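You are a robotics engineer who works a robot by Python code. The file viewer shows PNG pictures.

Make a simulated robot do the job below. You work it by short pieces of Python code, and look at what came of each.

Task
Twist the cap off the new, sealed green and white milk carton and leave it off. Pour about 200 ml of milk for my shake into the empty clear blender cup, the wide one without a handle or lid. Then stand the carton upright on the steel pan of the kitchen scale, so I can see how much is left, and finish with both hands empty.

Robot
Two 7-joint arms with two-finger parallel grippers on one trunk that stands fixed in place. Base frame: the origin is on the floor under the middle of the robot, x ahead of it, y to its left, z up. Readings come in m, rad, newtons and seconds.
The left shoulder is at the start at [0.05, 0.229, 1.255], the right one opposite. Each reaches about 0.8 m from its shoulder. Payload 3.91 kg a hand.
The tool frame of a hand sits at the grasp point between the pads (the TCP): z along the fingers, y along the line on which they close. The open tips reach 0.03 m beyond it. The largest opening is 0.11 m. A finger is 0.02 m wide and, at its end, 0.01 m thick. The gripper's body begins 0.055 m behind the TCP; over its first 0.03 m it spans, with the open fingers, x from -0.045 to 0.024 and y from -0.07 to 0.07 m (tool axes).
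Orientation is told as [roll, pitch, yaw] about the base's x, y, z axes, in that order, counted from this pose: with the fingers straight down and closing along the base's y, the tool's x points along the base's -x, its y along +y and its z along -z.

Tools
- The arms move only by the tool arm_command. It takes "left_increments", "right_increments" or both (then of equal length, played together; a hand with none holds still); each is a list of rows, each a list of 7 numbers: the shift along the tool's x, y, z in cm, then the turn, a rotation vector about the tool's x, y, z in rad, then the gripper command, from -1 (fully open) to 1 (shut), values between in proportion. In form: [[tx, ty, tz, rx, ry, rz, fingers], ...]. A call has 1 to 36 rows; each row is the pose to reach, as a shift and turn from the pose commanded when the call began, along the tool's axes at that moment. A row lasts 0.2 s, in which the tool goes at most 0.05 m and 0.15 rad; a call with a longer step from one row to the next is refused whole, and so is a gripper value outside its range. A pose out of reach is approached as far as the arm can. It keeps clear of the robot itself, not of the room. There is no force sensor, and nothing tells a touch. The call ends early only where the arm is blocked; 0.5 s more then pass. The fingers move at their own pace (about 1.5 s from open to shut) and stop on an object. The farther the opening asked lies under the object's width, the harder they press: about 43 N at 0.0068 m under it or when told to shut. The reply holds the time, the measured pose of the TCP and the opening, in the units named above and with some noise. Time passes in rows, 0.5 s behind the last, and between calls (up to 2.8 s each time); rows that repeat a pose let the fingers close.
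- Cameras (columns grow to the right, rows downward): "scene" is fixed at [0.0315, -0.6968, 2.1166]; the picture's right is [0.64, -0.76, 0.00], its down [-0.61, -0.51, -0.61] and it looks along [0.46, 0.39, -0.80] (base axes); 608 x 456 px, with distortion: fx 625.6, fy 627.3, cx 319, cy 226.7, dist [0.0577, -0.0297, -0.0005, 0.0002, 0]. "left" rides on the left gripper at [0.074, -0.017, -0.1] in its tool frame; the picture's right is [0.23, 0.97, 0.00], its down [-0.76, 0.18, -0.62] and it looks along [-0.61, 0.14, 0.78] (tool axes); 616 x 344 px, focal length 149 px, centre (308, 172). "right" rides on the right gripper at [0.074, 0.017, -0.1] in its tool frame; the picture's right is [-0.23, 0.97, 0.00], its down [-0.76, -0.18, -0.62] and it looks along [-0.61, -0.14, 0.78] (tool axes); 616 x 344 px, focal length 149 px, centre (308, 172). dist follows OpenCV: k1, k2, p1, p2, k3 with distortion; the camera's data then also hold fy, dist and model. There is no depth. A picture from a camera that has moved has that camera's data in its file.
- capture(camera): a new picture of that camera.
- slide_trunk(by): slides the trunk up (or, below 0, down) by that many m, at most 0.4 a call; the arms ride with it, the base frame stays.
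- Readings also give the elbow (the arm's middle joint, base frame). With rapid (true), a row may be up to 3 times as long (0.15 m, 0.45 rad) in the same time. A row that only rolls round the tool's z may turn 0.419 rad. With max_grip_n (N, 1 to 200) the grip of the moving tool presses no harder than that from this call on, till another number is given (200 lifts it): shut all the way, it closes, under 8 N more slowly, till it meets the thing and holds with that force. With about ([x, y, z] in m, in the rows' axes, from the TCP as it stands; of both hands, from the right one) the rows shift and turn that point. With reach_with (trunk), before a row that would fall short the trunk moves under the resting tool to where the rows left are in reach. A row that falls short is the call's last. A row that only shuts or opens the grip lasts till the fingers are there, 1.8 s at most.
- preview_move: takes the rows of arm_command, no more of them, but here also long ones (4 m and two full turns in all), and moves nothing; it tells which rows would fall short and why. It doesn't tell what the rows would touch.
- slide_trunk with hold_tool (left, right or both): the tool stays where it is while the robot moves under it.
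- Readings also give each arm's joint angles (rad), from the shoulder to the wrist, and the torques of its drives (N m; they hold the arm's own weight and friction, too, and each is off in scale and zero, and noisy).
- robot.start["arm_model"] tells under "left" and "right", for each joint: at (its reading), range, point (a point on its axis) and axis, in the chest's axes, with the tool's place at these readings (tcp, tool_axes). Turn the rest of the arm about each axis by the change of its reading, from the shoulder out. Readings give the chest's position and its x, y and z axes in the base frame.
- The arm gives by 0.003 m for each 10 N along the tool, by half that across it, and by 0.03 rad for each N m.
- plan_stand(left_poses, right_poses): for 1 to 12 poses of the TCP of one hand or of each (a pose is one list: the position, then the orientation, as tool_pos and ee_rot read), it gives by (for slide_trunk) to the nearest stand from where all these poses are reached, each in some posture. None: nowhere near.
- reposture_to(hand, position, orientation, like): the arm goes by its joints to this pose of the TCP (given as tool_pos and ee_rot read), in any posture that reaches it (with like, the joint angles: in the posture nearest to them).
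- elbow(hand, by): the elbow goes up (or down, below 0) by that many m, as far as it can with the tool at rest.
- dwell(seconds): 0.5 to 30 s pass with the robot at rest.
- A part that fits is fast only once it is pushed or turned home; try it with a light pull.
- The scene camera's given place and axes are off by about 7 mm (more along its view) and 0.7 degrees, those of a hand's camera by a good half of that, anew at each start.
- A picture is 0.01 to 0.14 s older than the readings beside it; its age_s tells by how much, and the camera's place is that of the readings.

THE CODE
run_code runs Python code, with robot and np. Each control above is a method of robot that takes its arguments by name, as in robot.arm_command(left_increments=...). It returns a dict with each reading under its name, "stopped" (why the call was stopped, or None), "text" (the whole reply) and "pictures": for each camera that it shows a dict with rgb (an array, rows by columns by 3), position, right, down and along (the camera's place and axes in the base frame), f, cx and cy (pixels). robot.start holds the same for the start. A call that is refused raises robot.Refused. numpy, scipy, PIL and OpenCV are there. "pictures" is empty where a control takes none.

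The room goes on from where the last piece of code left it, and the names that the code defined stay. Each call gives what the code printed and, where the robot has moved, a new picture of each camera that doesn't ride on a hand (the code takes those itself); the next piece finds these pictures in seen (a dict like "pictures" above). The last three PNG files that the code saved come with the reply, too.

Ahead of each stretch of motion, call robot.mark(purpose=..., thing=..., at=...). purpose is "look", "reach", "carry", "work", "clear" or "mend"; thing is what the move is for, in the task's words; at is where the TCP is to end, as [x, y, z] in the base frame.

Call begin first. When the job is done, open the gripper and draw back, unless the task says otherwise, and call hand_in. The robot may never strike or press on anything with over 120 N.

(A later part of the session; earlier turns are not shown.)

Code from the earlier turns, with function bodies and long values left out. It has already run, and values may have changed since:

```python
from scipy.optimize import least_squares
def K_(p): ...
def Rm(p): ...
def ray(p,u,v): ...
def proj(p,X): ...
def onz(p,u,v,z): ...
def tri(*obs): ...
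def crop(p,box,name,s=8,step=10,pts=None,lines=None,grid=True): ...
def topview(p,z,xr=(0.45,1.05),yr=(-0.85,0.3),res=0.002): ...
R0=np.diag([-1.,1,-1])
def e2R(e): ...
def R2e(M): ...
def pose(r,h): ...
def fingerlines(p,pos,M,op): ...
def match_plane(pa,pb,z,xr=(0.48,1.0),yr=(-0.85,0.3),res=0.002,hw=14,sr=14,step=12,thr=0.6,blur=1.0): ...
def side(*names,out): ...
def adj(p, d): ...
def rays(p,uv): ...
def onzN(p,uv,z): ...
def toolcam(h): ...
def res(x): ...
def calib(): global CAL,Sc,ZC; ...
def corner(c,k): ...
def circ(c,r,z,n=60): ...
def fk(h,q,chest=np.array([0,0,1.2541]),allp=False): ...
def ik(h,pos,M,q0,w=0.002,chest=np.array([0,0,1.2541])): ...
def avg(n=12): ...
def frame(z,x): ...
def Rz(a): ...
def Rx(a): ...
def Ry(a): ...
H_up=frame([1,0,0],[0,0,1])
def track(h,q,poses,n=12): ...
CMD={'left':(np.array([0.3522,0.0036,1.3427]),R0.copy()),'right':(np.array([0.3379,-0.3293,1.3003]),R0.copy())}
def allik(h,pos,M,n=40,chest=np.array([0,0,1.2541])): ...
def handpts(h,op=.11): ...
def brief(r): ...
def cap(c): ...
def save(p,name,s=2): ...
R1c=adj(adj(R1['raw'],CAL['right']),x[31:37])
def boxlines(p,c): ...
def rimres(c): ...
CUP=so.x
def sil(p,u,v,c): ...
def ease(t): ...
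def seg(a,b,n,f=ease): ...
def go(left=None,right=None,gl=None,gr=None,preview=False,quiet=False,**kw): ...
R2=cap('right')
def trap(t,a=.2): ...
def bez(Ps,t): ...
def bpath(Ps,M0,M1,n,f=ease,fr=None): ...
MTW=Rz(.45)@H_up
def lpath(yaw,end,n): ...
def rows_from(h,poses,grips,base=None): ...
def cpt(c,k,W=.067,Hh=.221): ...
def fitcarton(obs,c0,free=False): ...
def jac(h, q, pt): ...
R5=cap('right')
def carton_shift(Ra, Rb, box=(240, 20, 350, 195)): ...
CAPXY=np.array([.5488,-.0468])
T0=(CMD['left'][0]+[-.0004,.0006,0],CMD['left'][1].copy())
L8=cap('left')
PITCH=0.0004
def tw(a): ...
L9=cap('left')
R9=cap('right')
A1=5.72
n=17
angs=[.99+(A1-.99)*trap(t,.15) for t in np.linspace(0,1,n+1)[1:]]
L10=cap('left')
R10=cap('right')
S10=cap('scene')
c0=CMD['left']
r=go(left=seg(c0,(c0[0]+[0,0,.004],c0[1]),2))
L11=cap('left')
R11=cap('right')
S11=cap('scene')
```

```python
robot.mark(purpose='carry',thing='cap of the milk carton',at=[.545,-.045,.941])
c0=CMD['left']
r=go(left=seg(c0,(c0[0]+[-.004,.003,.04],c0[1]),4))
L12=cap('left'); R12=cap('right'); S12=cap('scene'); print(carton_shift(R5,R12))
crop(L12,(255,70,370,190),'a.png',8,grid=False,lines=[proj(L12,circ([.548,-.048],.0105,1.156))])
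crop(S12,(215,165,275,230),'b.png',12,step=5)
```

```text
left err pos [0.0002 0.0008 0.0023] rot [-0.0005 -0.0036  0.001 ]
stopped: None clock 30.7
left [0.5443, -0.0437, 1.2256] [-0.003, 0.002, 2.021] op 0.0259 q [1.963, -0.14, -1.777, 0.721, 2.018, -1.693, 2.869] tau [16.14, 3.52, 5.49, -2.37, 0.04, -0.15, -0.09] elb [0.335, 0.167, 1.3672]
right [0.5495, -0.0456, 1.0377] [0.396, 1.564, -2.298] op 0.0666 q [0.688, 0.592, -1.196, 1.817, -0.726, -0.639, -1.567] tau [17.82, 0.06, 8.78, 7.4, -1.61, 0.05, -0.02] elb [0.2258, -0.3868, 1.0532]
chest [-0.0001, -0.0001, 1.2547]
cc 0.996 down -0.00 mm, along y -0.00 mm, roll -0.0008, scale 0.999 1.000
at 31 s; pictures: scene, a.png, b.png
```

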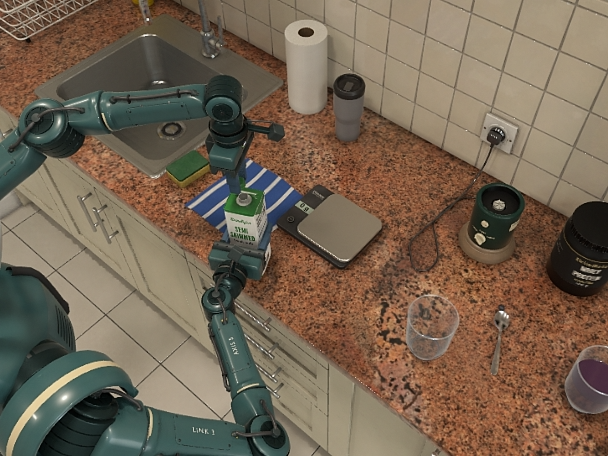

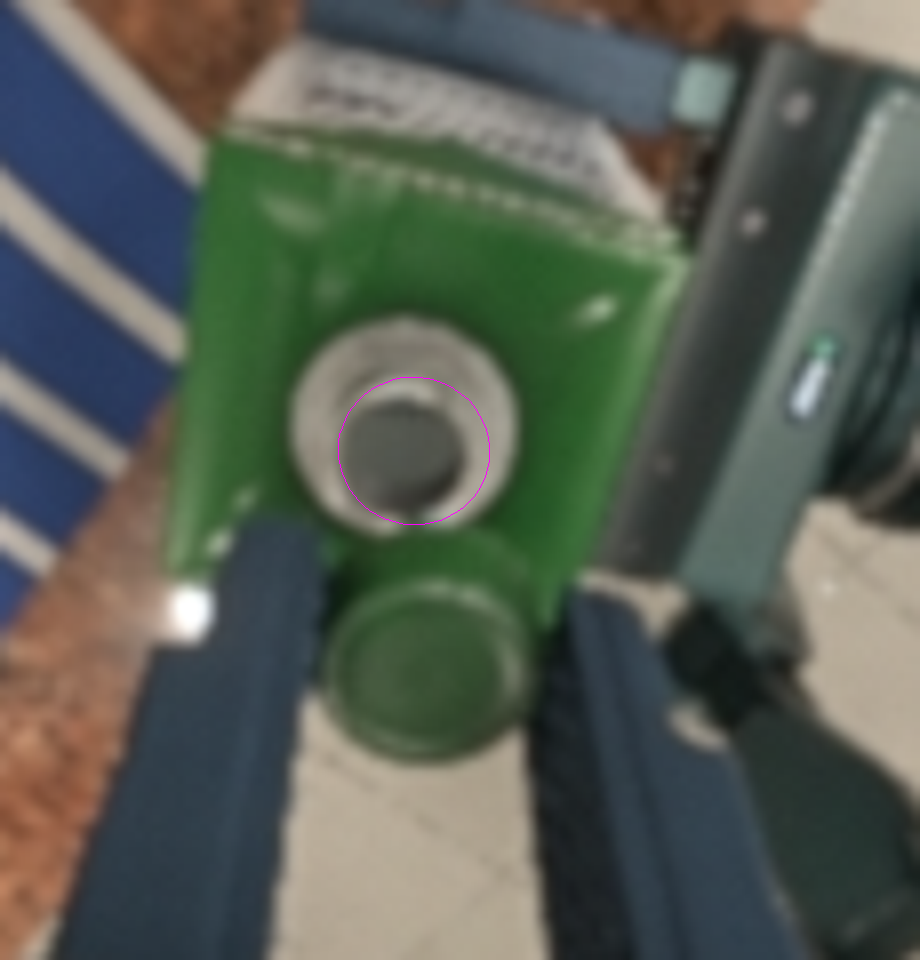

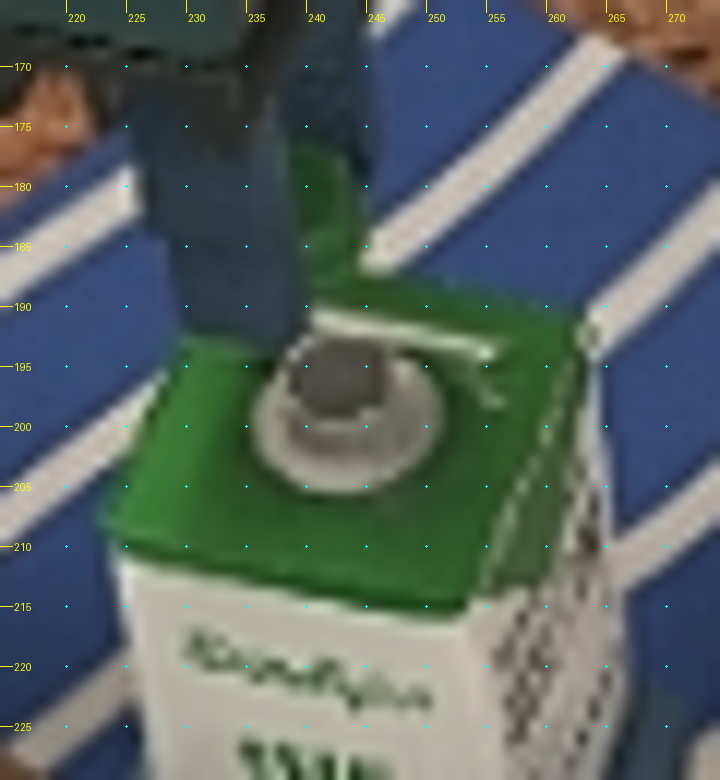

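```python
PP=np.array([.633,-.325,1.052])
n=21
rp=bpath([CMD['right'][0],[.553,-.14,1.046],[.585,-.27,1.05],PP],MTW,H_up,16); rp+=[rp[-1]]*(n-16)
c0=CMD['left']; CAPDN=np.array([.545,-.045,.9412])
lp=[c0]*6+bpath([c0[0],[.54,-.035,1.1],CAPDN+[0,0,.02],CAPDN],c0[1],Rz(np.pi/2)@R0,15)
from scipy.spatial.distance import cdist
def cartonpts(n=6):
    return np.array([[x,y,z-.002] for x in np.linspace(-.115,.118,12) for y in np.linspace(-.035,.035,n) for z in np.linspace(-.035,.035,n)])
print([round(cdist(a[0]+handpts('left',.026)@a[1].T,b[0]+np.r_[handpts('right',.067),cartonpts()]@b[1].T).min(),3) for a,b in zip(lp,rp)])
pv=go(left=lp,right=rp,preview=True)
if 'every row' in pv['text']:
    r=go(left=lp,right=rp)
    L13=cap('left'); R13=cap('right'); S13=cap('scene'); print(carton_shift(R5,R13))
    crop(L13,(255,95,370,200),'a.png',7,grid=False); save(R13,'b.png')
```

```text
[np.float64(0.037), np.float64(0.036), np.float64(0.035), np.float64(0.034), np.float64(0.04), np.float64(0.059), np.float64(0.083), np.float64(0.111), np.float64(0.118), np.float64(0.113), np.float64(0.116), np.float64(0.125), np.float64(0.123), np.float64(0.116), np.float64(0.113), np.float64(0.113), np.float64(0.113), np.float64(0.111), np.float64(0.111), np.float64(0.112), np.float64(0.111)]
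every row is in reach
left err pos [-0.0003  0.0017  0.0002] rot [ 0.005  -0.003   0.0032]
right err pos [ 0.0002 -0.0001 -0.0003] rot [-0.0012  0.0036 -0.0014]
stopped: None clock 35.4
left [0.5447, -0.0433, 0.9414] [-0.003, -0.005, 1.574] op 0.0259 q [1.508, -0.136, -1.986, 0.798, 1.815, -1.239, 2.48] tau [16.18, -0.56, 6.02, -2.1, 0.05, -0.17, -0.04] elb [0.3528, 0.1681, 1.2226]
right [0.6332, -0.3251, 1.0517] [0.31, 1.567, -2.833] op 0.0666 q [0.665, 0.925, -0.949, 1.614, -0.707, -0.569, -1.332] tau [19.42, 3.88, 9.97, 5.14, -1.42, -0.42, -0.01] elb [0.1819, -0.4645, 1.1031]
chest [0.0007, -0.0005, 1.2524]
cc 0.987 down -0.07 mm, along y -0.02 mm, roll -0.0001, scale 0.998 0.999
at 35 s; pictures: scene, a.png, b.png
```

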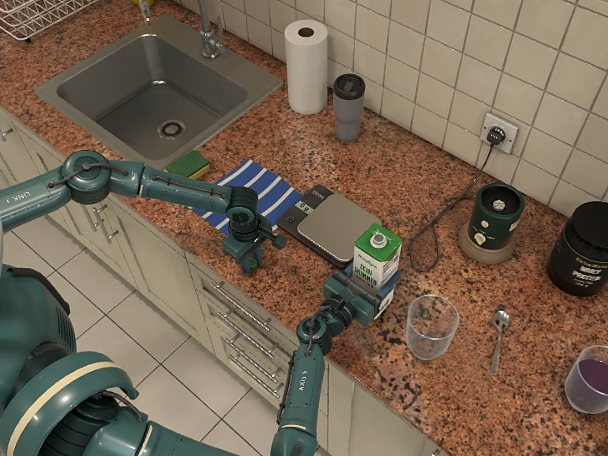

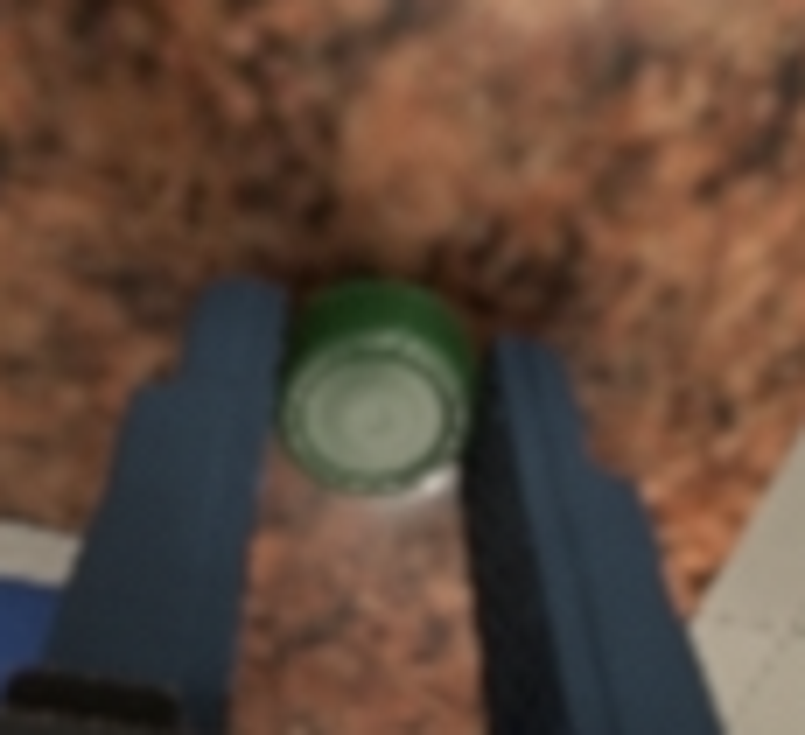

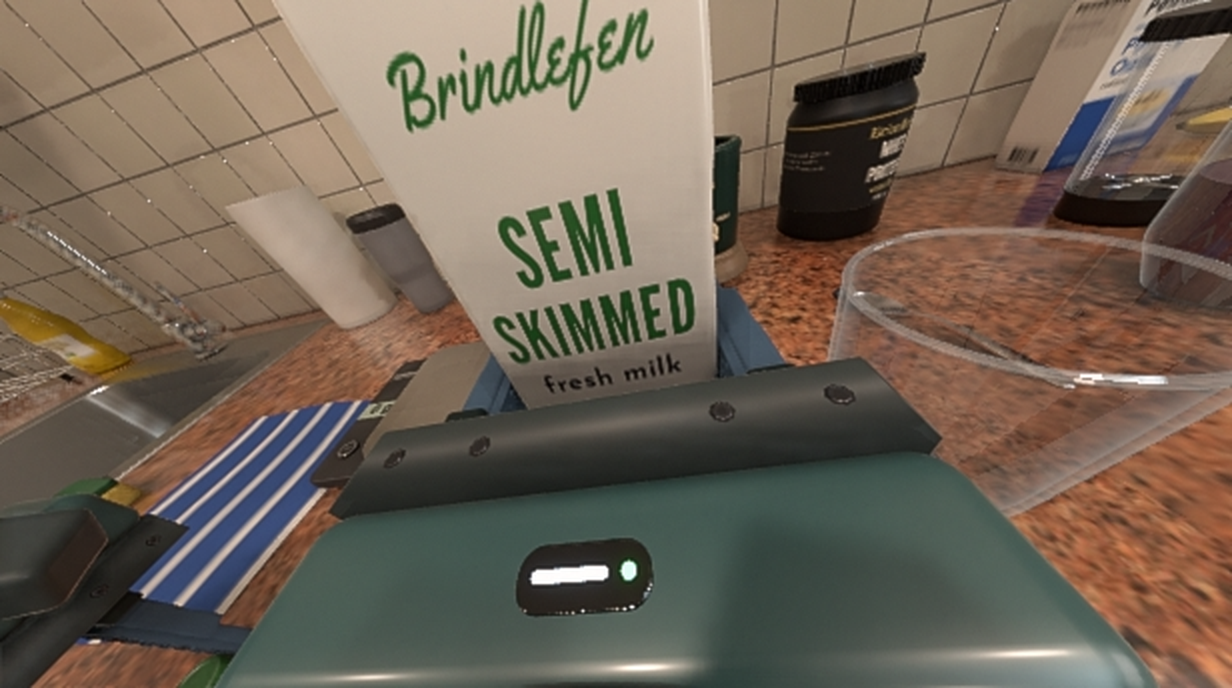

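```python
LPARK=np.array([.41,.13,1.16])
robot.mark(purpose='clear',thing='cap of the milk carton',at=LPARK.tolist())
c0=CMD['left']
lp=[c0]+bpath([c0[0],c0[0]+[0,0,.12],[.49,.02,1.14],LPARK],c0[1],Rz(.7)@R0,12,fr=lambda t:ease(max(0,(t-.15)/.85)))
gl=[.05,.05,.05,.05,-.3,-.6]+[-1]*7
pv=go(left=lp,gl=gl,preview=True)
if 'every row' in pv['text']:
    r=go(left=lp,gl=gl)
S14=cap('scene'); R14=cap('right'); print(carton_shift(R5,R14))
crop(S14,(220,200,470,370),'a.png',5,lines=[proj(S14,circ(CUP,CUP[3],CUP[2]))])
crop(R14,(400,90,616,280),'b.png',5,lines=[proj(R14,circ(CUP,CUP[3],CUP[2],200))])
```

```text
every row is in reach
left err pos [-0.0025 -0.0005  0.002 ] rot [-0.0002 -0.0028  0.003 ]
stopped: None clock 38.8
left [0.4075, 0.1295, 1.162] [-0.002, -0.002, 0.703] op 0.1095 q [1.998, 0.665, -1.768, 1.918, 1.906, -1.525, 1.916] tau [12.71, -1.47, 8.13, -2.42, 0.13, -0.17, 0.02] elb [0.2857, 0.4048, 1.3589]
right [0.6331, -0.325, 1.0518] [0.351, 1.568, -2.79] op 0.0666 q [0.658, 0.918, -0.946, 1.607, -0.724, -0.567, -1.321] tau [19.77, 4.23, 9.95, 5.49, -1.33, -0.49, -0.06] elb [0.1814, -0.4631, 1.1057]
chest [-0.0002, -0.0003, 1.2555]
cc 0.987 down -0.07 mm, along y -0.02 mm, roll -0.0002, scale 0.998 0.999
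at 39 s; pictures: scene, a.png, b.png
```

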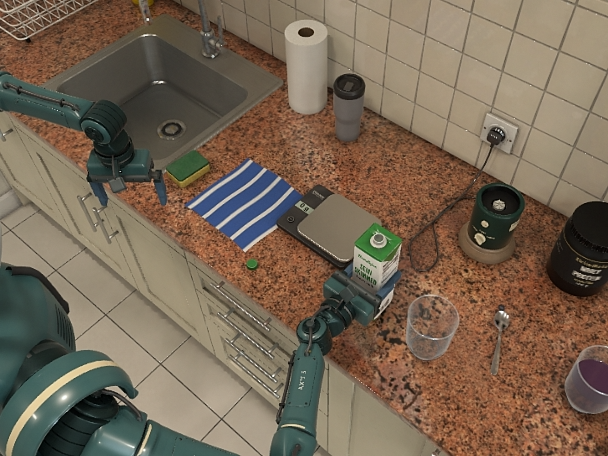

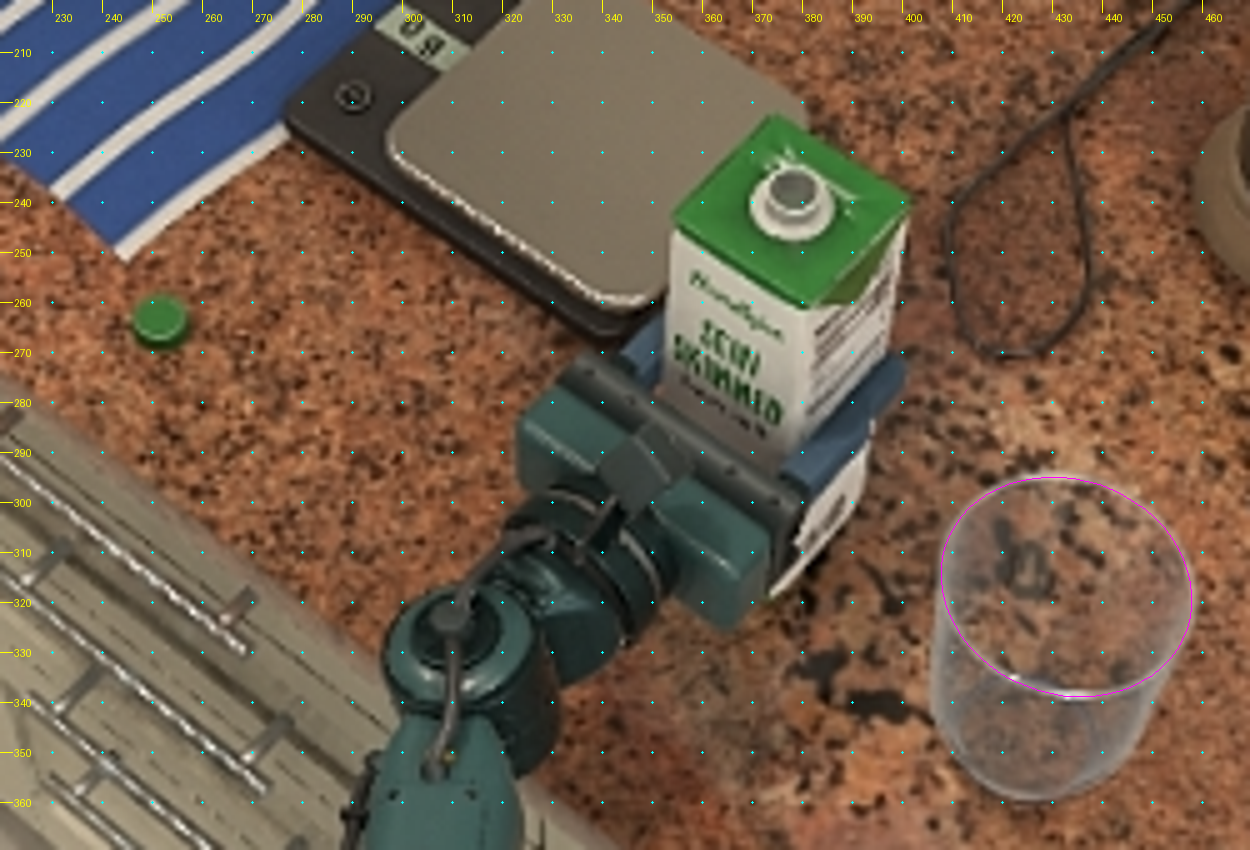

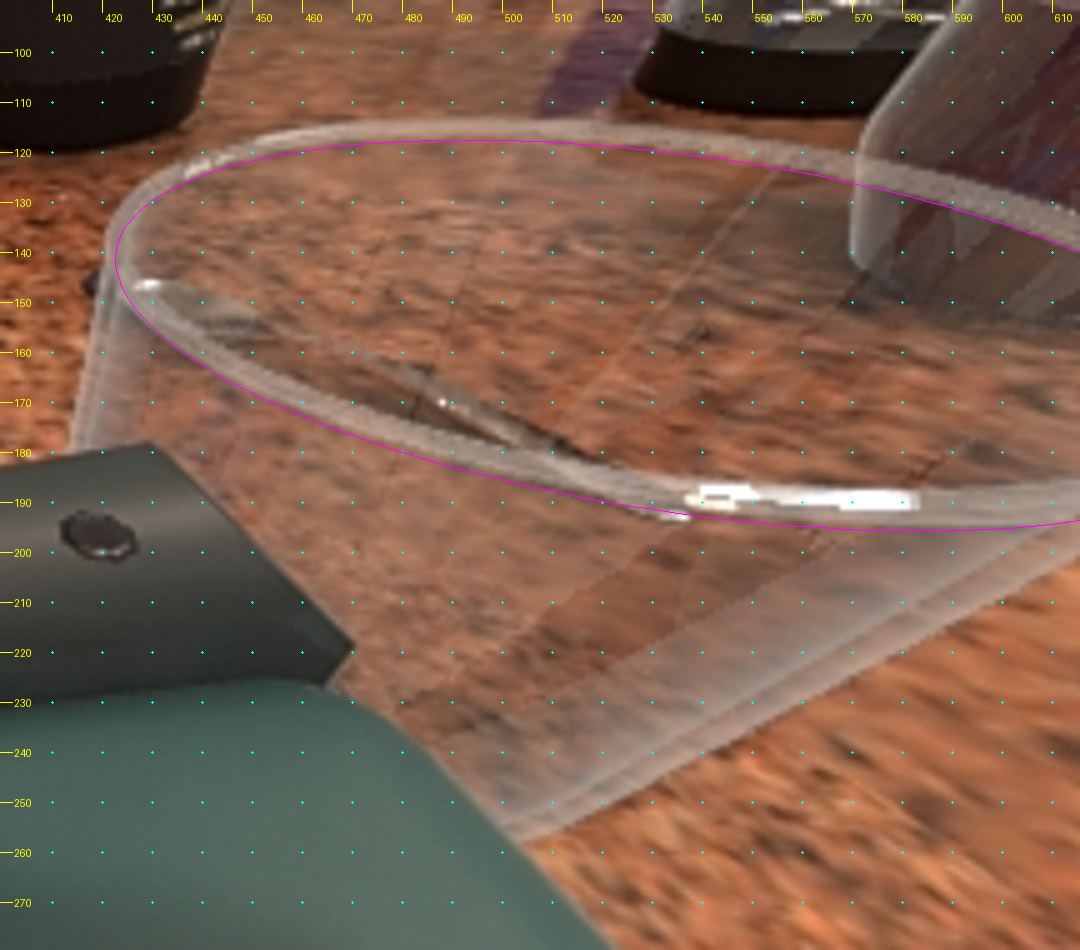

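```python
p,M=pose(r,'right'); print('spout in tool',M.T@(onz(S14,378,236.7,p[2]+.118)-p))
LIP=np.array([.118,.009,-.002]); RIMZ=1.0442
cupP=np.vstack([circ(CUP,rr,z,120) for rr,z in [(.0497,RIMZ),(.047,RIMZ)]+[(np.interp(h,[0,.038,.135],[.031,.0455,.0497]),ZC+h) for h in np.arange(0,.135,.005)]])
BOXES=[([-.115,-.0345,-.037],[.107,.0345,.033]),([.107,-.012,-.014],[.119,.012,.01]),([-.011,-.056,-.055],[.011,.056,.03]),([-.045,-.07,-.14],[.026,.07,-.055]),([.02,-.012,-.13],[.1,.045,-.075])]
def clear(pos,M):
    q=(cupP-pos)@M; d=min(np.linalg.norm(np.maximum(0,np.maximum(np.array(a)-q,q-np.array(b))),axis=1).min() for a,b in BOXES)
    low=min((pos+M@[x,y,0])[2] for x in(-.115,.107) for y in(-.0345,.0345))-ZC
    return d,low
def pourpose0(th,ly,lz):
    M=Rx(np.radians(th))@H_up; return np.array([CUP[0],ly,lz])-M@LIP,M
for th in (20,25,30,35,40,50,60,70,75,80,85,90):
    ly=np.interp(th,[20,30,45],[-.432,-.444,-.449])
    for lz in np.arange(1.05,1.3,.001):
        d,low=clear(*pourpose0(th,ly,lz))
        if d>=.012 and low>.022: break
    print(th,round(ly,4),round(lz,3),'tcp',pourpose0(th,ly,lz)[0],round(d,4),round(low,3))
```

```text
spout in tool [ 0.118  -0.0021  0.0021]
20 -0.432 1.204 tcp [ 0.6334 -0.3832  1.0962] 0.0121 0.067
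25 -0.438 1.193 tcp [ 0.6334 -0.38    1.0899] 0.012 0.062
30 -0.444 1.192 tcp [ 0.6334 -0.3772  1.0943] 0.0126 0.068
35 -0.4457 1.183 tcp [ 0.6334 -0.3706  1.0915] 0.0125 0.069
40 -0.4473 1.168 tcp [ 0.6334 -0.3646  1.0834] 0.0125 0.064
50 -0.449 1.117 tcp [ 0.6334 -0.3528  1.048 ] 0.0123 0.039
60 -0.449 1.104 tcp [ 0.6334 -0.3423  1.0528] 0.0123 0.056
70 -0.449 1.095 tcp [ 0.6334 -0.335   1.0631] 0.0127 0.082
75 -0.449 1.091 tcp [ 0.6334 -0.3327  1.0692] 0.0125 0.097
80 -0.449 1.088 tcp [ 0.6334 -0.3312  1.0764] 0.0128 0.113
85 -0.449 1.085 tcp [ 0.6334 -0.3307  1.0837] 0.0127 0.13
90 -0.449 1.082 tcp [ 0.6334 -0.331   1.091 ] 0.0123 0.147
at 39 s; pictures: none, as the robot has not moved
```

```python
from scipy.interpolate import PchipInterpolator as PI
fy=PI([0,12,25,32,42,52,95],[-.334,-.385,-.432,-.440,-.447,-.449,-.449])
fzT=PI([0,12,25,35,50,60,70,80,90,95],[1.052,1.062,1.072,1.073,1.064,1.061,1.065,1.077,1.092,1.099])
fx=PI([0,25,95],[.633,.629,.629])
def pourpose(th):
    M=Rx(np.radians(th))@H_up
    return np.array([float(fx(th)),float(fy(th))-(M@LIP)[1],float(fzT(th))]),M
for th in range(0,95,5):
    P_,M=pourpose(th); print(th,P_,'lip',P_+M@LIP,np.round(clear(P_,M),4))
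pv=go(right=[pourpose(t) for t in np.linspace(3,92,30)],preview=True)
_=track('right',np.array(r['right_joint angles']),[pourpose(t) for t in (20,40,60,75,90)],n=6)
```

```text
0 [ 0.633 -0.325  1.052] lip [ 0.631 -0.334  1.17 ] [0.0401 0.028 ]
5 [ 0.6319 -0.3369  1.0563] lip [ 0.6299 -0.3562  1.173 ] [0.0289 0.0297]
10 [ 0.6309 -0.3477  1.0604] lip [ 0.6289 -0.3771  1.175 ] [0.0191 0.0321]
15 [ 0.6299 -0.3582  1.0647] lip [ 0.6279 -0.3974  1.1763] [0.0101 0.0357]
20 [ 0.6293 -0.3692  1.0693] lip [ 0.6273 -0.418   1.1771] [0.0014 0.0405]
25 [ 0.629 -0.374  1.072] lip [ 0.627  -0.432   1.1751] [0.     0.0442]
30 [ 0.629  -0.3714  1.0727] lip [ 0.627  -0.4382  1.1704] [0.0013 0.0469]
35 [ 0.629  -0.3676  1.073 ] lip [ 0.627  -0.4426  1.1645] [0.0044 0.05  ]
40 [ 0.629  -0.3634  1.0711] lip [ 0.627  -0.4462  1.1557] [0.0078 0.0518]
45 [ 0.629  -0.3581  1.0672] lip [ 0.627  -0.4479  1.1443] [0.0161 0.0525]
50 [ 0.629  -0.3527  1.064 ] lip [ 0.627  -0.4489  1.133 ] [0.0246 0.0546]
55 [ 0.629  -0.3472  1.062 ] lip [ 0.627  -0.449   1.1223] [0.0225 0.0588]
60 [ 0.629  -0.3423  1.061 ] lip [ 0.627  -0.449   1.1122] [0.0194 0.0646]
65 [ 0.629  -0.3383  1.0622] lip [ 0.627 -0.449  1.104] [0.0169 0.0734]
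70 [ 0.629 -0.335  1.065] lip [ 0.627  -0.449   1.0969] [0.0145 0.0842]
75 [ 0.629  -0.3327  1.0701] lip [ 0.627  -0.449   1.0919] [0.0134 0.098 ]
80 [ 0.629  -0.3312  1.077 ] lip [ 0.627  -0.449   1.0886] [0.0134 0.1141]
85 [ 0.629  -0.3307  1.0844] lip [ 0.627  -0.449   1.0857] [0.0134 0.131 ]
90 [ 0.629 -0.331  1.092] lip [ 0.627 -0.449  1.083] [0.0133 0.1485]
every row is in reach
[ 0.629 -0.369  1.069] [ 0.57  0.98 -0.78  1.6  -0.69 -0.44 -1.01] err 0.0000 elbow [ 0.162 -0.478  1.106]
[ 0.629 -0.363  1.071] [ 0.5   0.93 -0.67  1.62 -0.62 -0.42 -0.8 ] err 0.0000 elbow [ 0.158 -0.47   1.09 ]
[ 0.629 -0.342  1.061] [ 0.43  0.82 -0.56  1.62 -0.58 -0.41 -0.62] err 0.0000 elbow [ 0.157 -0.448  1.062]
[ 0.629 -0.333  1.07 ] [ 0.42  0.77 -0.5   1.65 -0.48 -0.42 -0.52] err 0.0000 elbow [ 0.158 -0.439  1.052]
[ 0.629 -0.331  1.092] [ 0.42  0.77 -0.45  1.7  -0.33 -0.45 -0.42] err 0.0000 elbow [ 0.161 -0.437  1.052]
at 39 s; pictures: scene
```

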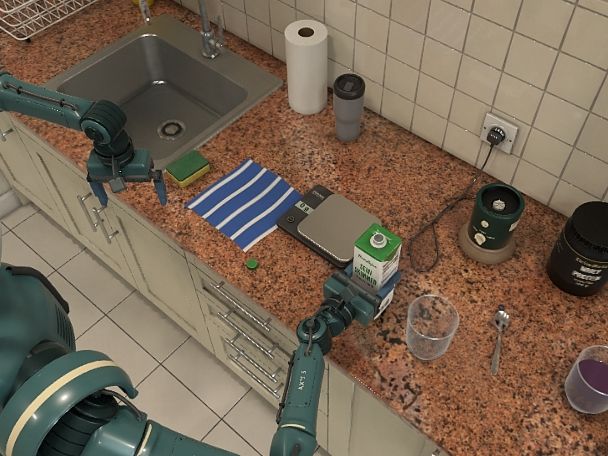

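```python
fzT=PI([0,12,25,35,45,55,65,72,80,90,95],[1.052,1.074,1.089,1.085,1.073,1.064,1.063,1.067,1.077,1.092,1.099])
cl=[clear(*pourpose(t))[0] for t in range(0,95,3)]; print(np.round(cl,3))
assert min(cl)>.0115
robot.mark(purpose='work',thing='milk into the blender cup',at=pourpose(75)[0].tolist())
ths=[1,3.5,7,11,15,19,23,27,30.5,34,37,40,43,45.5,47.5,49,50]
r=go(right=[pourpose(t) for t in ths]); TH=50
Sp=cap('scene'); Rp=cap('right'); print(carton_shift(R5,Rp))
crop(Sp,(340,230,480,370),'a.png',7,grid=False); save(Rp,'b.png')
```

```text
[0.04  0.033 0.028 0.023 0.018 0.015 0.013 0.012 0.012 0.01  0.009 0.011 0.011 0.011 0.011 0.016 0.021 0.026 0.025 0.023 0.021 0.019 0.017 0.015 0.014 0.013
 0.013 0.013 0.013 0.013 0.013 0.012]
Traceback (most recent call last):
  File "code35", line 4, in <module>
    assert min(cl)>.0115
           ^^^^^^^^^^^^^
AssertionError
at 39 s; pictures: none, as the robot has not moved
```

```python
fzT=PI([0,12,27,38,47,56,65,72,80,90,95],[1.052,1.076,1.094,1.086,1.073,1.065,1.063,1.067,1.077,1.092,1.099])
cl=[clear(*pourpose(t))[0] for t in range(0,95,3)]; print(np.round(cl,3))
assert min(cl)>.0115
robot.mark(purpose='work',thing='milk into the blender cup',at=pourpose(75)[0].tolist())
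ths=[1,3.5,7,11,15,19,23,27,30.5,34,37,40,43,45.5,47.5,49,50]
r=go(right=[pourpose(t) for t in ths]); TH=50
Sp=cap('scene'); Rp=cap('right'); print(carton_shift(R5,Rp))
crop(Sp,(340,230,480,370),'a.png',7,grid=False); save(Rp,'b.png')
```

```text
[0.04  0.033 0.028 0.023 0.019 0.016 0.015 0.015 0.016 0.015 0.013 0.013 0.014 0.014 0.013 0.016 0.021 0.026 0.026 0.024 0.022 0.019 0.017 0.015 0.014 0.013
 0.013 0.013 0.013 0.013 0.013 0.012]
right err pos [ 0.002   0.     -0.0014] rot [-0.0009 -0.0032  0.0029]
stopped: None clock 42.6
left [0.4079, 0.1292, 1.1618] [0.0, -0.001, 0.706] op 0.1095 q [1.997, 0.663, -1.768, 1.916, 1.906, -1.527, 1.918] tau [12.5, -0.59, 8.25, -2.13, 0.06, -0.1, -0.03] elb [0.2842, 0.4058, 1.3578]
right [0.631, -0.3527, 1.0683] [-1.575, 0.699, 1.571] op 0.0666 q [0.473, 0.874, -0.614, 1.621, -0.6, -0.419, -0.71] tau [18.3, 4.55, 9.74, 6.52, -0.9, 0.1, 0.22] elb [0.1568, -0.457, 1.0788]
chest [-0.0001, -0.0003, 1.2556]
cc 0.967 down -0.09 mm, along y -0.01 mm, roll -0.0024, scale 1.006 0.998
at 43 s; pictures: scene, a.png, b.png
```

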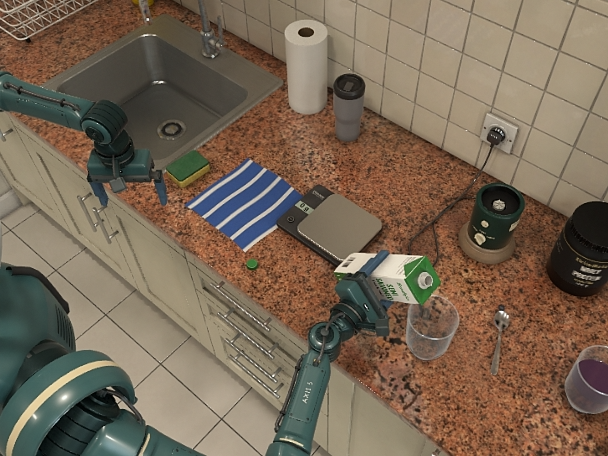

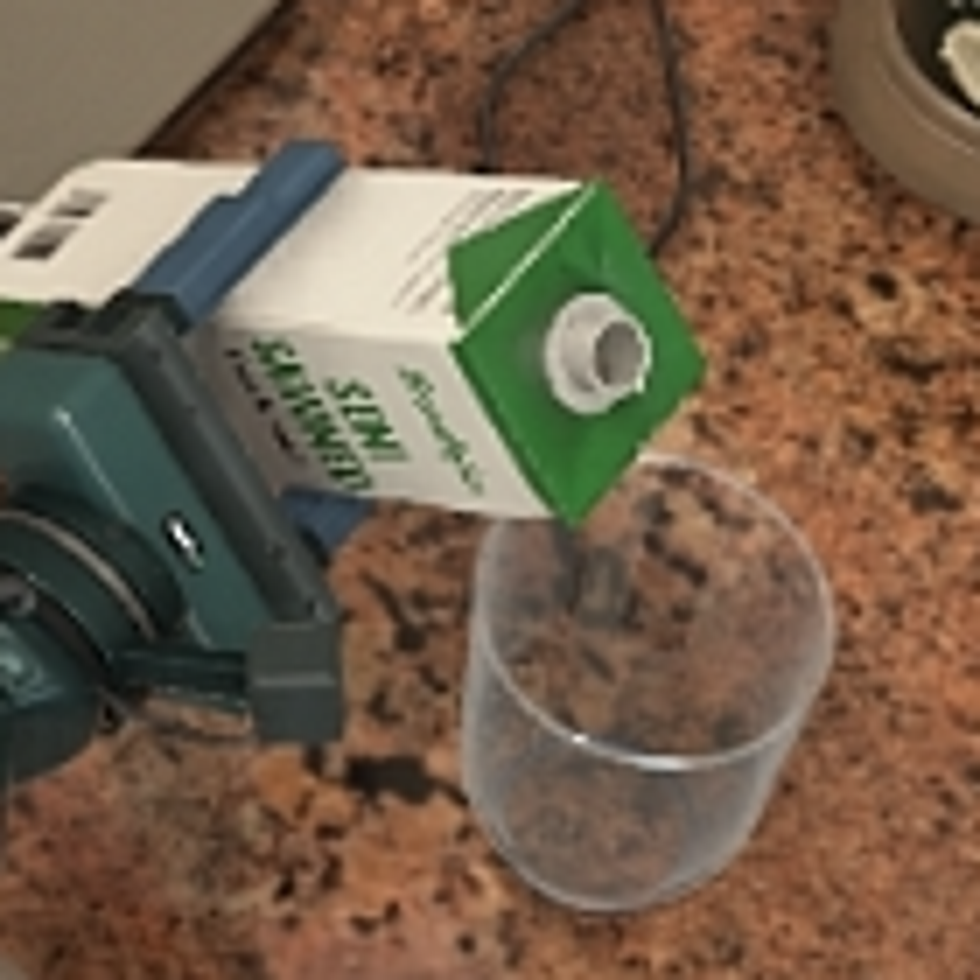

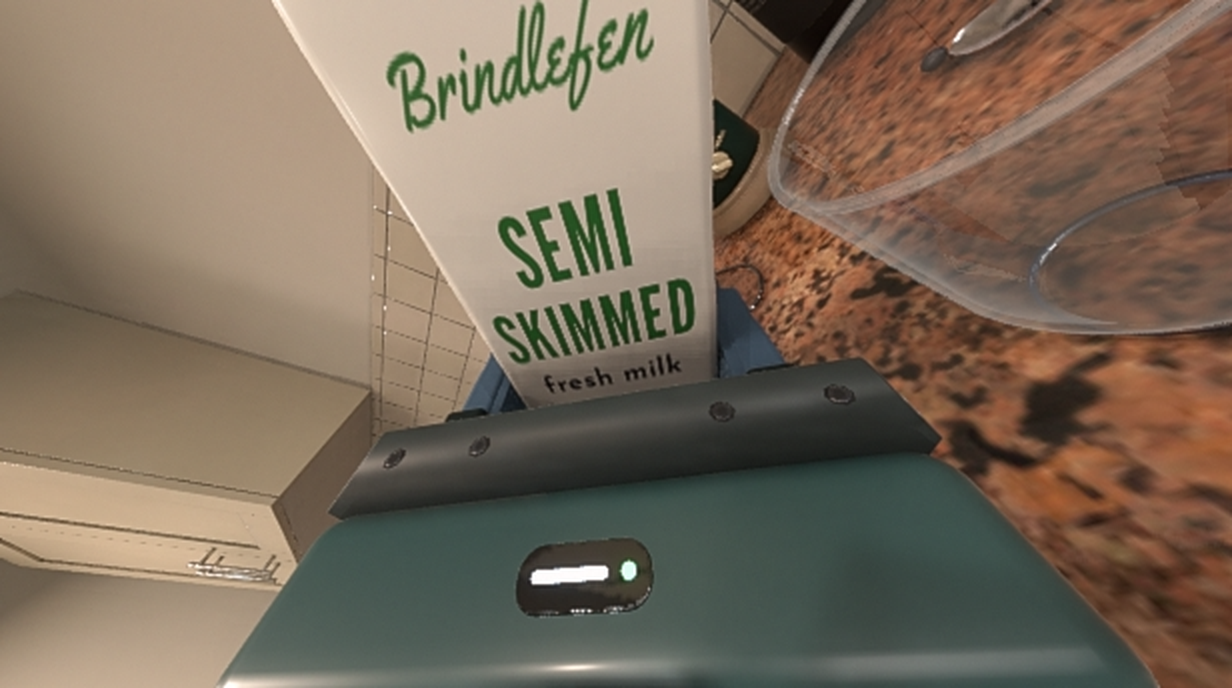

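```python
Rp50=Rp; Sp50=Sp
crop(Rp,(380,0,616,180),'a.png',6,lines=[proj(Rp,circ(CUP,.0485,1.044,200))])
crop(R2,(430,60,616,260),'b.png',6,lines=[proj(R2,circ(CUP,.0485,1.044,200))])
```

```text
at 43 s; pictures: a.png, b.png
```

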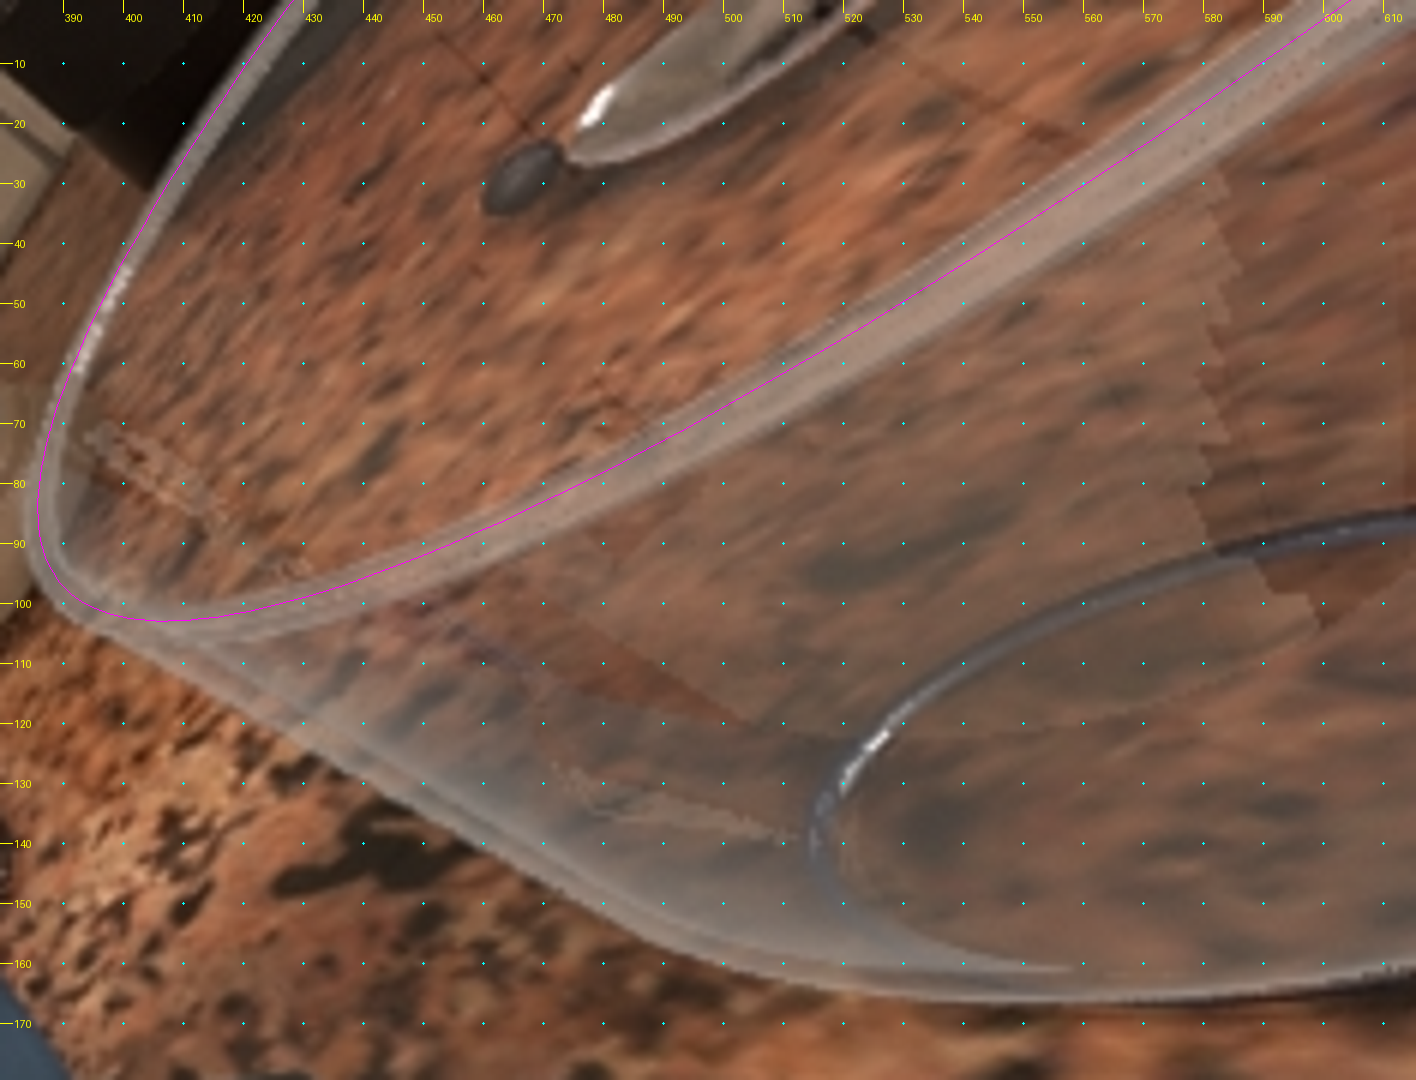

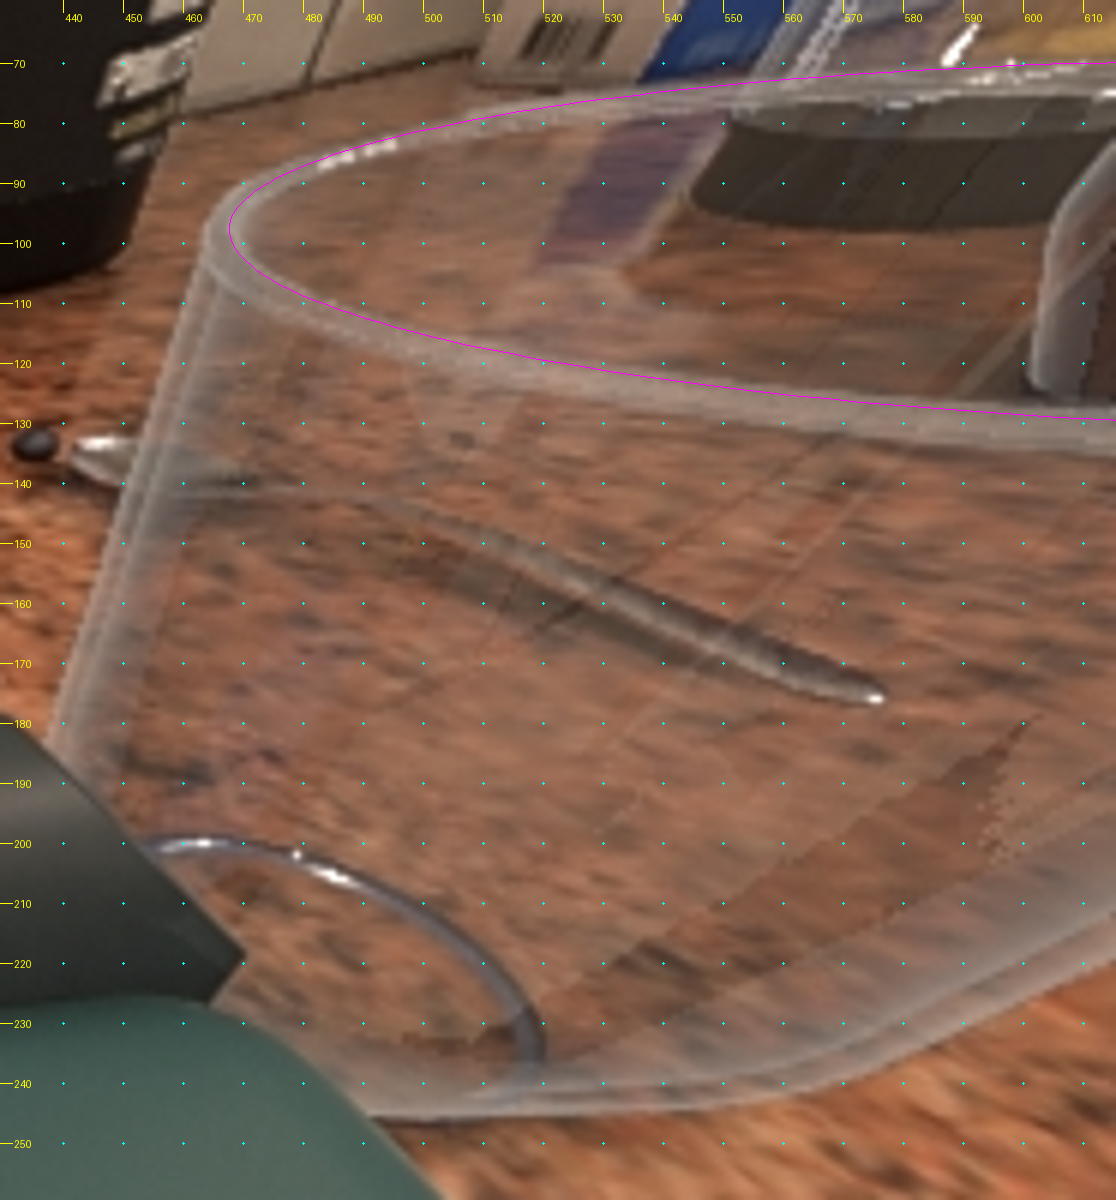

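```python
ringP=[(614,86),(590,90),(570,96),(550,104),(530,118),(520,129),(515.5,139),(518,148)]
ring2=[(455,201),(465,200),(480,203),(495,209.5),(508,218),(516,227),(518.5,234)]
ring1=[(412,151.5),(420,153.3),(427,157)]
def ringres(c):
    o=[]
    for p,uv in ((Rp50,ringP),(R2,ring2),(R1c,ring1)):
        X=onzN(p,uv,c[2]); o.append(np.linalg.norm(X[:,:2]-c[:2],axis=1)-c[3])
    return np.concatenate(o+[(c[:2]-CUP[:2])*1.0])
so=least_squares(ringres,[*CUP[:2],.912,.028]); print('ring',so.x,(so.fun*1e3).round(1))
outer=[(Rp50,[(392,103),(410,112.5),(430,124.5),(450,135.5),(470,147),(485,155),(500,161),(520,165),(545,166.7),(570,166.5),(600,164)]),
       (R2,[(615,219.5),(590,230.5),(570,239),(550,243),(520,245),(495,246),(463,102),(455,130),(447,155),(440,175)]),
       (R1c,[(479.5,84),(471,100),(462.3,120),(455.3,135),(448,148),(440,155.5),(432,162),(386,100),(385.7,120),(385.5,133)])]
inner=[(Rp50,[(430,120.5),(450,131.5),(470,143.5),(485,151),(500,156.5),(520,160),(545,161.3)]),
       (R2,[(615,212.5),(590,225),(570,233.5),(550,238.5),(520,241),(466,112),(459,130),(451,155),(444,178)])]
hs=np.linspace(0,.135,271)
def prof(h,r0,h1,r1,r2):
    a=r0+(r1-r0)*h/h1; b=r1+(r2-r1)*(h-h1)/(.135-h1); k=.0007
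    return -k*np.logaddexp(-a/k,-b/k)
def silres(c,sets,pp):
    o=[]
    for p,uvs in sets:
        w=rays(p,uvs)
        for d in w:
            X=p['position']+d*((ZC+hs-p['position'][2])/d[2])[:,None]
            o.append((np.linalg.norm(X[:,:2]-c,axis=1)-prof(hs,*pp)).min())
    return np.array(o)
def f(x): return np.r_[silres(x[:2],outer,x[2:6]),silres(x[:2],inner,x[2:6]-np.array([x[6],0,x[6],x[6]])),(x[:2]-CUP[:2])*.5]
so=least_squares(f,[*CUP[:2],.03,.038,.045,.0497,.0025],x_scale=.001); PR=so.x; print(PR,(so.fun*1e3).round(1))
def rin(h): return prof(h,*PR[2:6])-PR[6]
HF=.003
hh=np.linspace(HF,.135,1321); VV=np.r_[0,np.cumsum(np.pi*rin((hh[1:]+hh[:-1])/2)**2*np.diff(hh))]*1e6
def vol(h): return np.interp(h,hh,VV)
print([(v,round(float(np.interp(v,VV,hh)),4)) for v in (50,100,150,180,200,220)],VV[-1])
```

```text
ring [ 0.6323 -0.4709  0.9109  0.0293] [-0.1  0.4  0.4  0.7 -0.5 -0.5  0.1  0.  -0.2  0.6  0.2 -0.4 -0.2 -0.2 -0.3 -0.  -0.3  0.1  0.9 -0.1]
[ 0.6317 -0.4705  0.0272  0.041   0.0446  0.0499  0.0031] [ 0.  -0.3  0.  -0.1  0.  -0.   0.3  0.3  0.3  0.5  0.3 -0.7 -0.9 -1.  -1.  -0.7 -0.4 -0.  -0.6 -0.5  0.   0.2 -0.3  0.8  1.3  1.1  1.   0.8  0.2 -0.2 -0.5
  1.2  0.9  1.2  0.7  0.5  0.  -0.2 -0.1  0.  -0.5 -0.9 -0.9 -0.6 -0.  -0.3 -0.9  0.1  0.2]
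[(50, 0.0214), (100, 0.0338), (150, 0.0437), (180, 0.0491), (200, 0.0527), (220, 0.0563)] 711.3689245274692
at 43 s; pictures: none, as the robot has not moved
```

```python
def whitemask(rgb):
    a=rgb.astype(float); return (a.min(2)>135)&(a[...,2]>.72*a[...,0])
def cupwhite(p):
    m=whitemask(p['rgb']); return int(m[305:360,408:456].sum())
base=cupwhite(Sp50); print('base',base)
def tilt(to,n):
    global TH
    ths=[TH+(to-TH)*ease(t) for t in np.linspace(0,1,n+1)[1:]]
    r=go(right=[pourpose(t) for t in ths],quiet=True); TH=to; return r
HIST=[]
for to,n in ((61,5),(68,4),(72.5,3),(76,3),(78.5,2),(80.5,2)):
    r=tilt(to,n); Sp=cap('scene'); Rp=cap('right'); w=cupwhite(Sp); HIST.append((r['clock'],to,Sp,Rp))
    print(r['clock'],to,w,r['right_joint torques'],carton_shift(R5,Rp))
    if w>base+12 or r['stopped']: break
crop(Sp,(340,230,480,370),'a.png',7,grid=False); save(Rp,'b.png')
```

```text
base 39
44.1 61 67 [18.84, 4.0, 9.24, 6.75, -0.77, 0.21, 0.24] cc 0.962 down -0.05 mm, along y -0.01 mm, roll -0.0022, scale 1.006 0.998
at 44 s; pictures: scene, a.png, b.png
```

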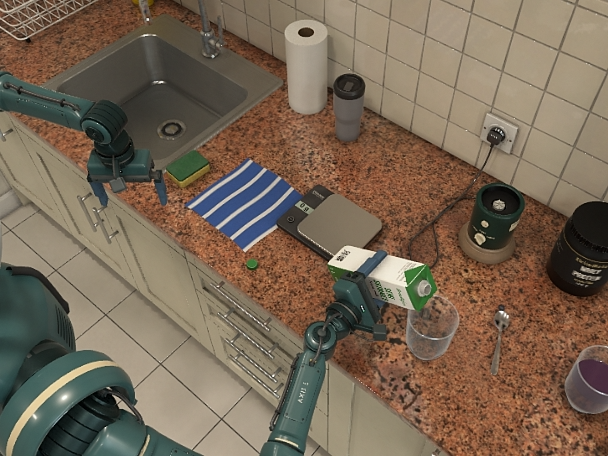

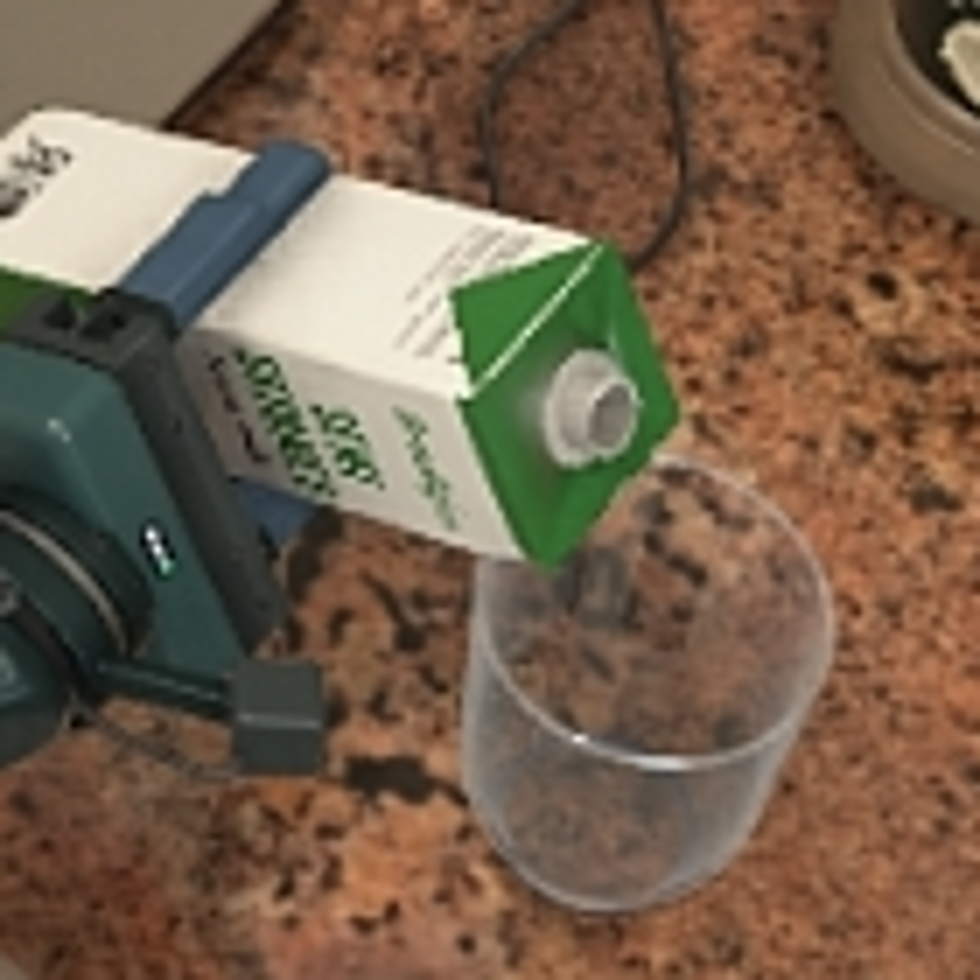

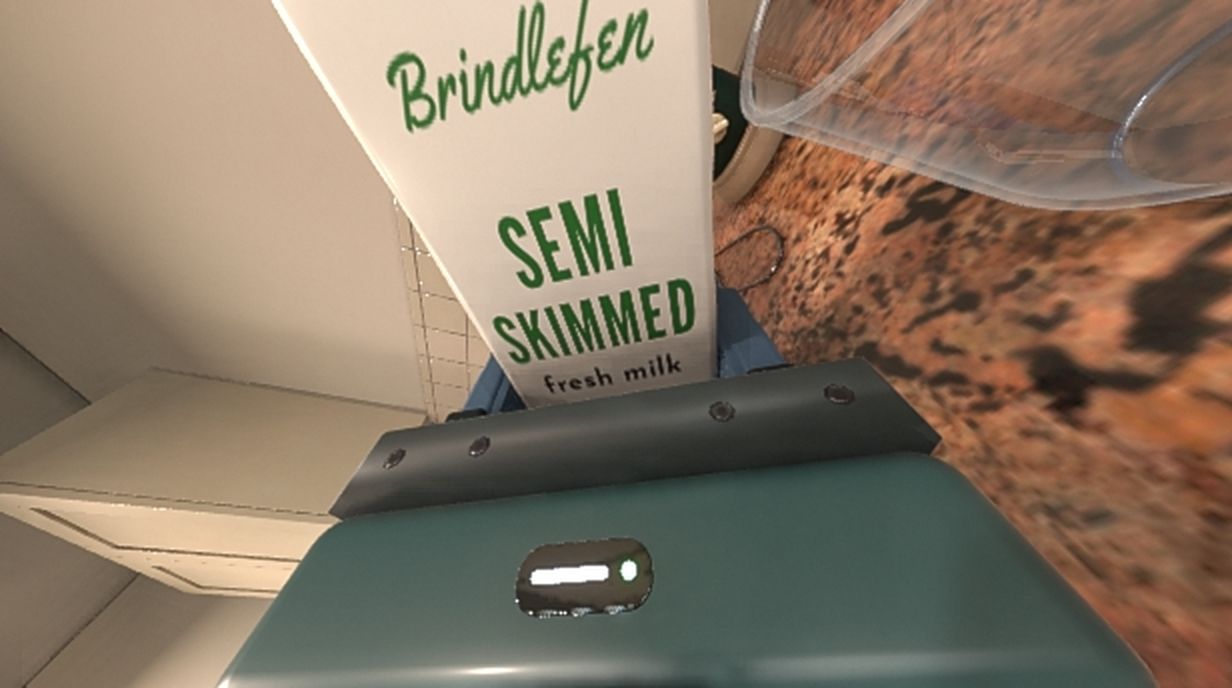

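```python
def floorblue(p): return float(p['rgb'][341:357,412:438,2].astype(float).mean()), int((p['rgb'][322:357,412:445,2]>135).sum())
b0=floorblue(Sp); print(b0,floorblue(Sp50))
for to,n in ((68,4),(72.5,3),(76,3),(78.5,2),(80.5,2)):
    r=tilt(to,n); Sp=cap('scene'); Rp=cap('right'); w=floorblue(Sp); HIST.append((r['clock'],to,Sp,Rp))
    print(r['clock'],to,w,r['right_joint torques'],carton_shift(R5,Rp))
    if w[0]>b0[0]+4 or w[1]>b0[1]+15 or r['stopped']: break
crop(Sp,(340,230,480,370),'a.png',7,grid=False); save(Rp,'b.png')
```

```text
(80.57451923076923, 24) (81.14903846153847, 22)
45.3 68 (80.4423076923077, 23) [18.74, 4.12, 8.93, 7.74, -0.75, 0.25, 0.23] cc 0.953 down -0.01 mm, along y -0.01 mm, roll -0.0031, scale 1.007 0.999
46.4 72.5 (80.68028846153847, 24) [17.83, 4.6, 9.06, 7.63, -0.92, 0.48, 0.21] cc 0.949 down 0.03 mm, along y -0.01 mm, roll -0.0035, scale 1.007 1.000
47.4 76 (80.63461538461539, 23) [18.24, 4.54, 8.64, 7.81, -0.84, 0.51, 0.12] cc 0.947 down 0.03 mm, along y -0.02 mm, roll -0.0037, scale 1.007 1.000
48.3 78.5 (80.66826923076923, 25) [19.19, 4.57, 8.82, 7.42, -1.01, 0.66, 0.13] cc 0.943 down 0.01 mm, along y -0.02 mm, roll -0.0039, scale 1.007 0.999
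48.9 80.5 (80.63701923076923, 23) [17.74, 3.89, 8.94, 7.87, -0.86, 0.53, 0.14] cc 0.939 down -0.00 mm, along y -0.01 mm, roll -0.0042, scale 1.007 0.999
at 49 s; pictures: scene, a.png, b.png
```

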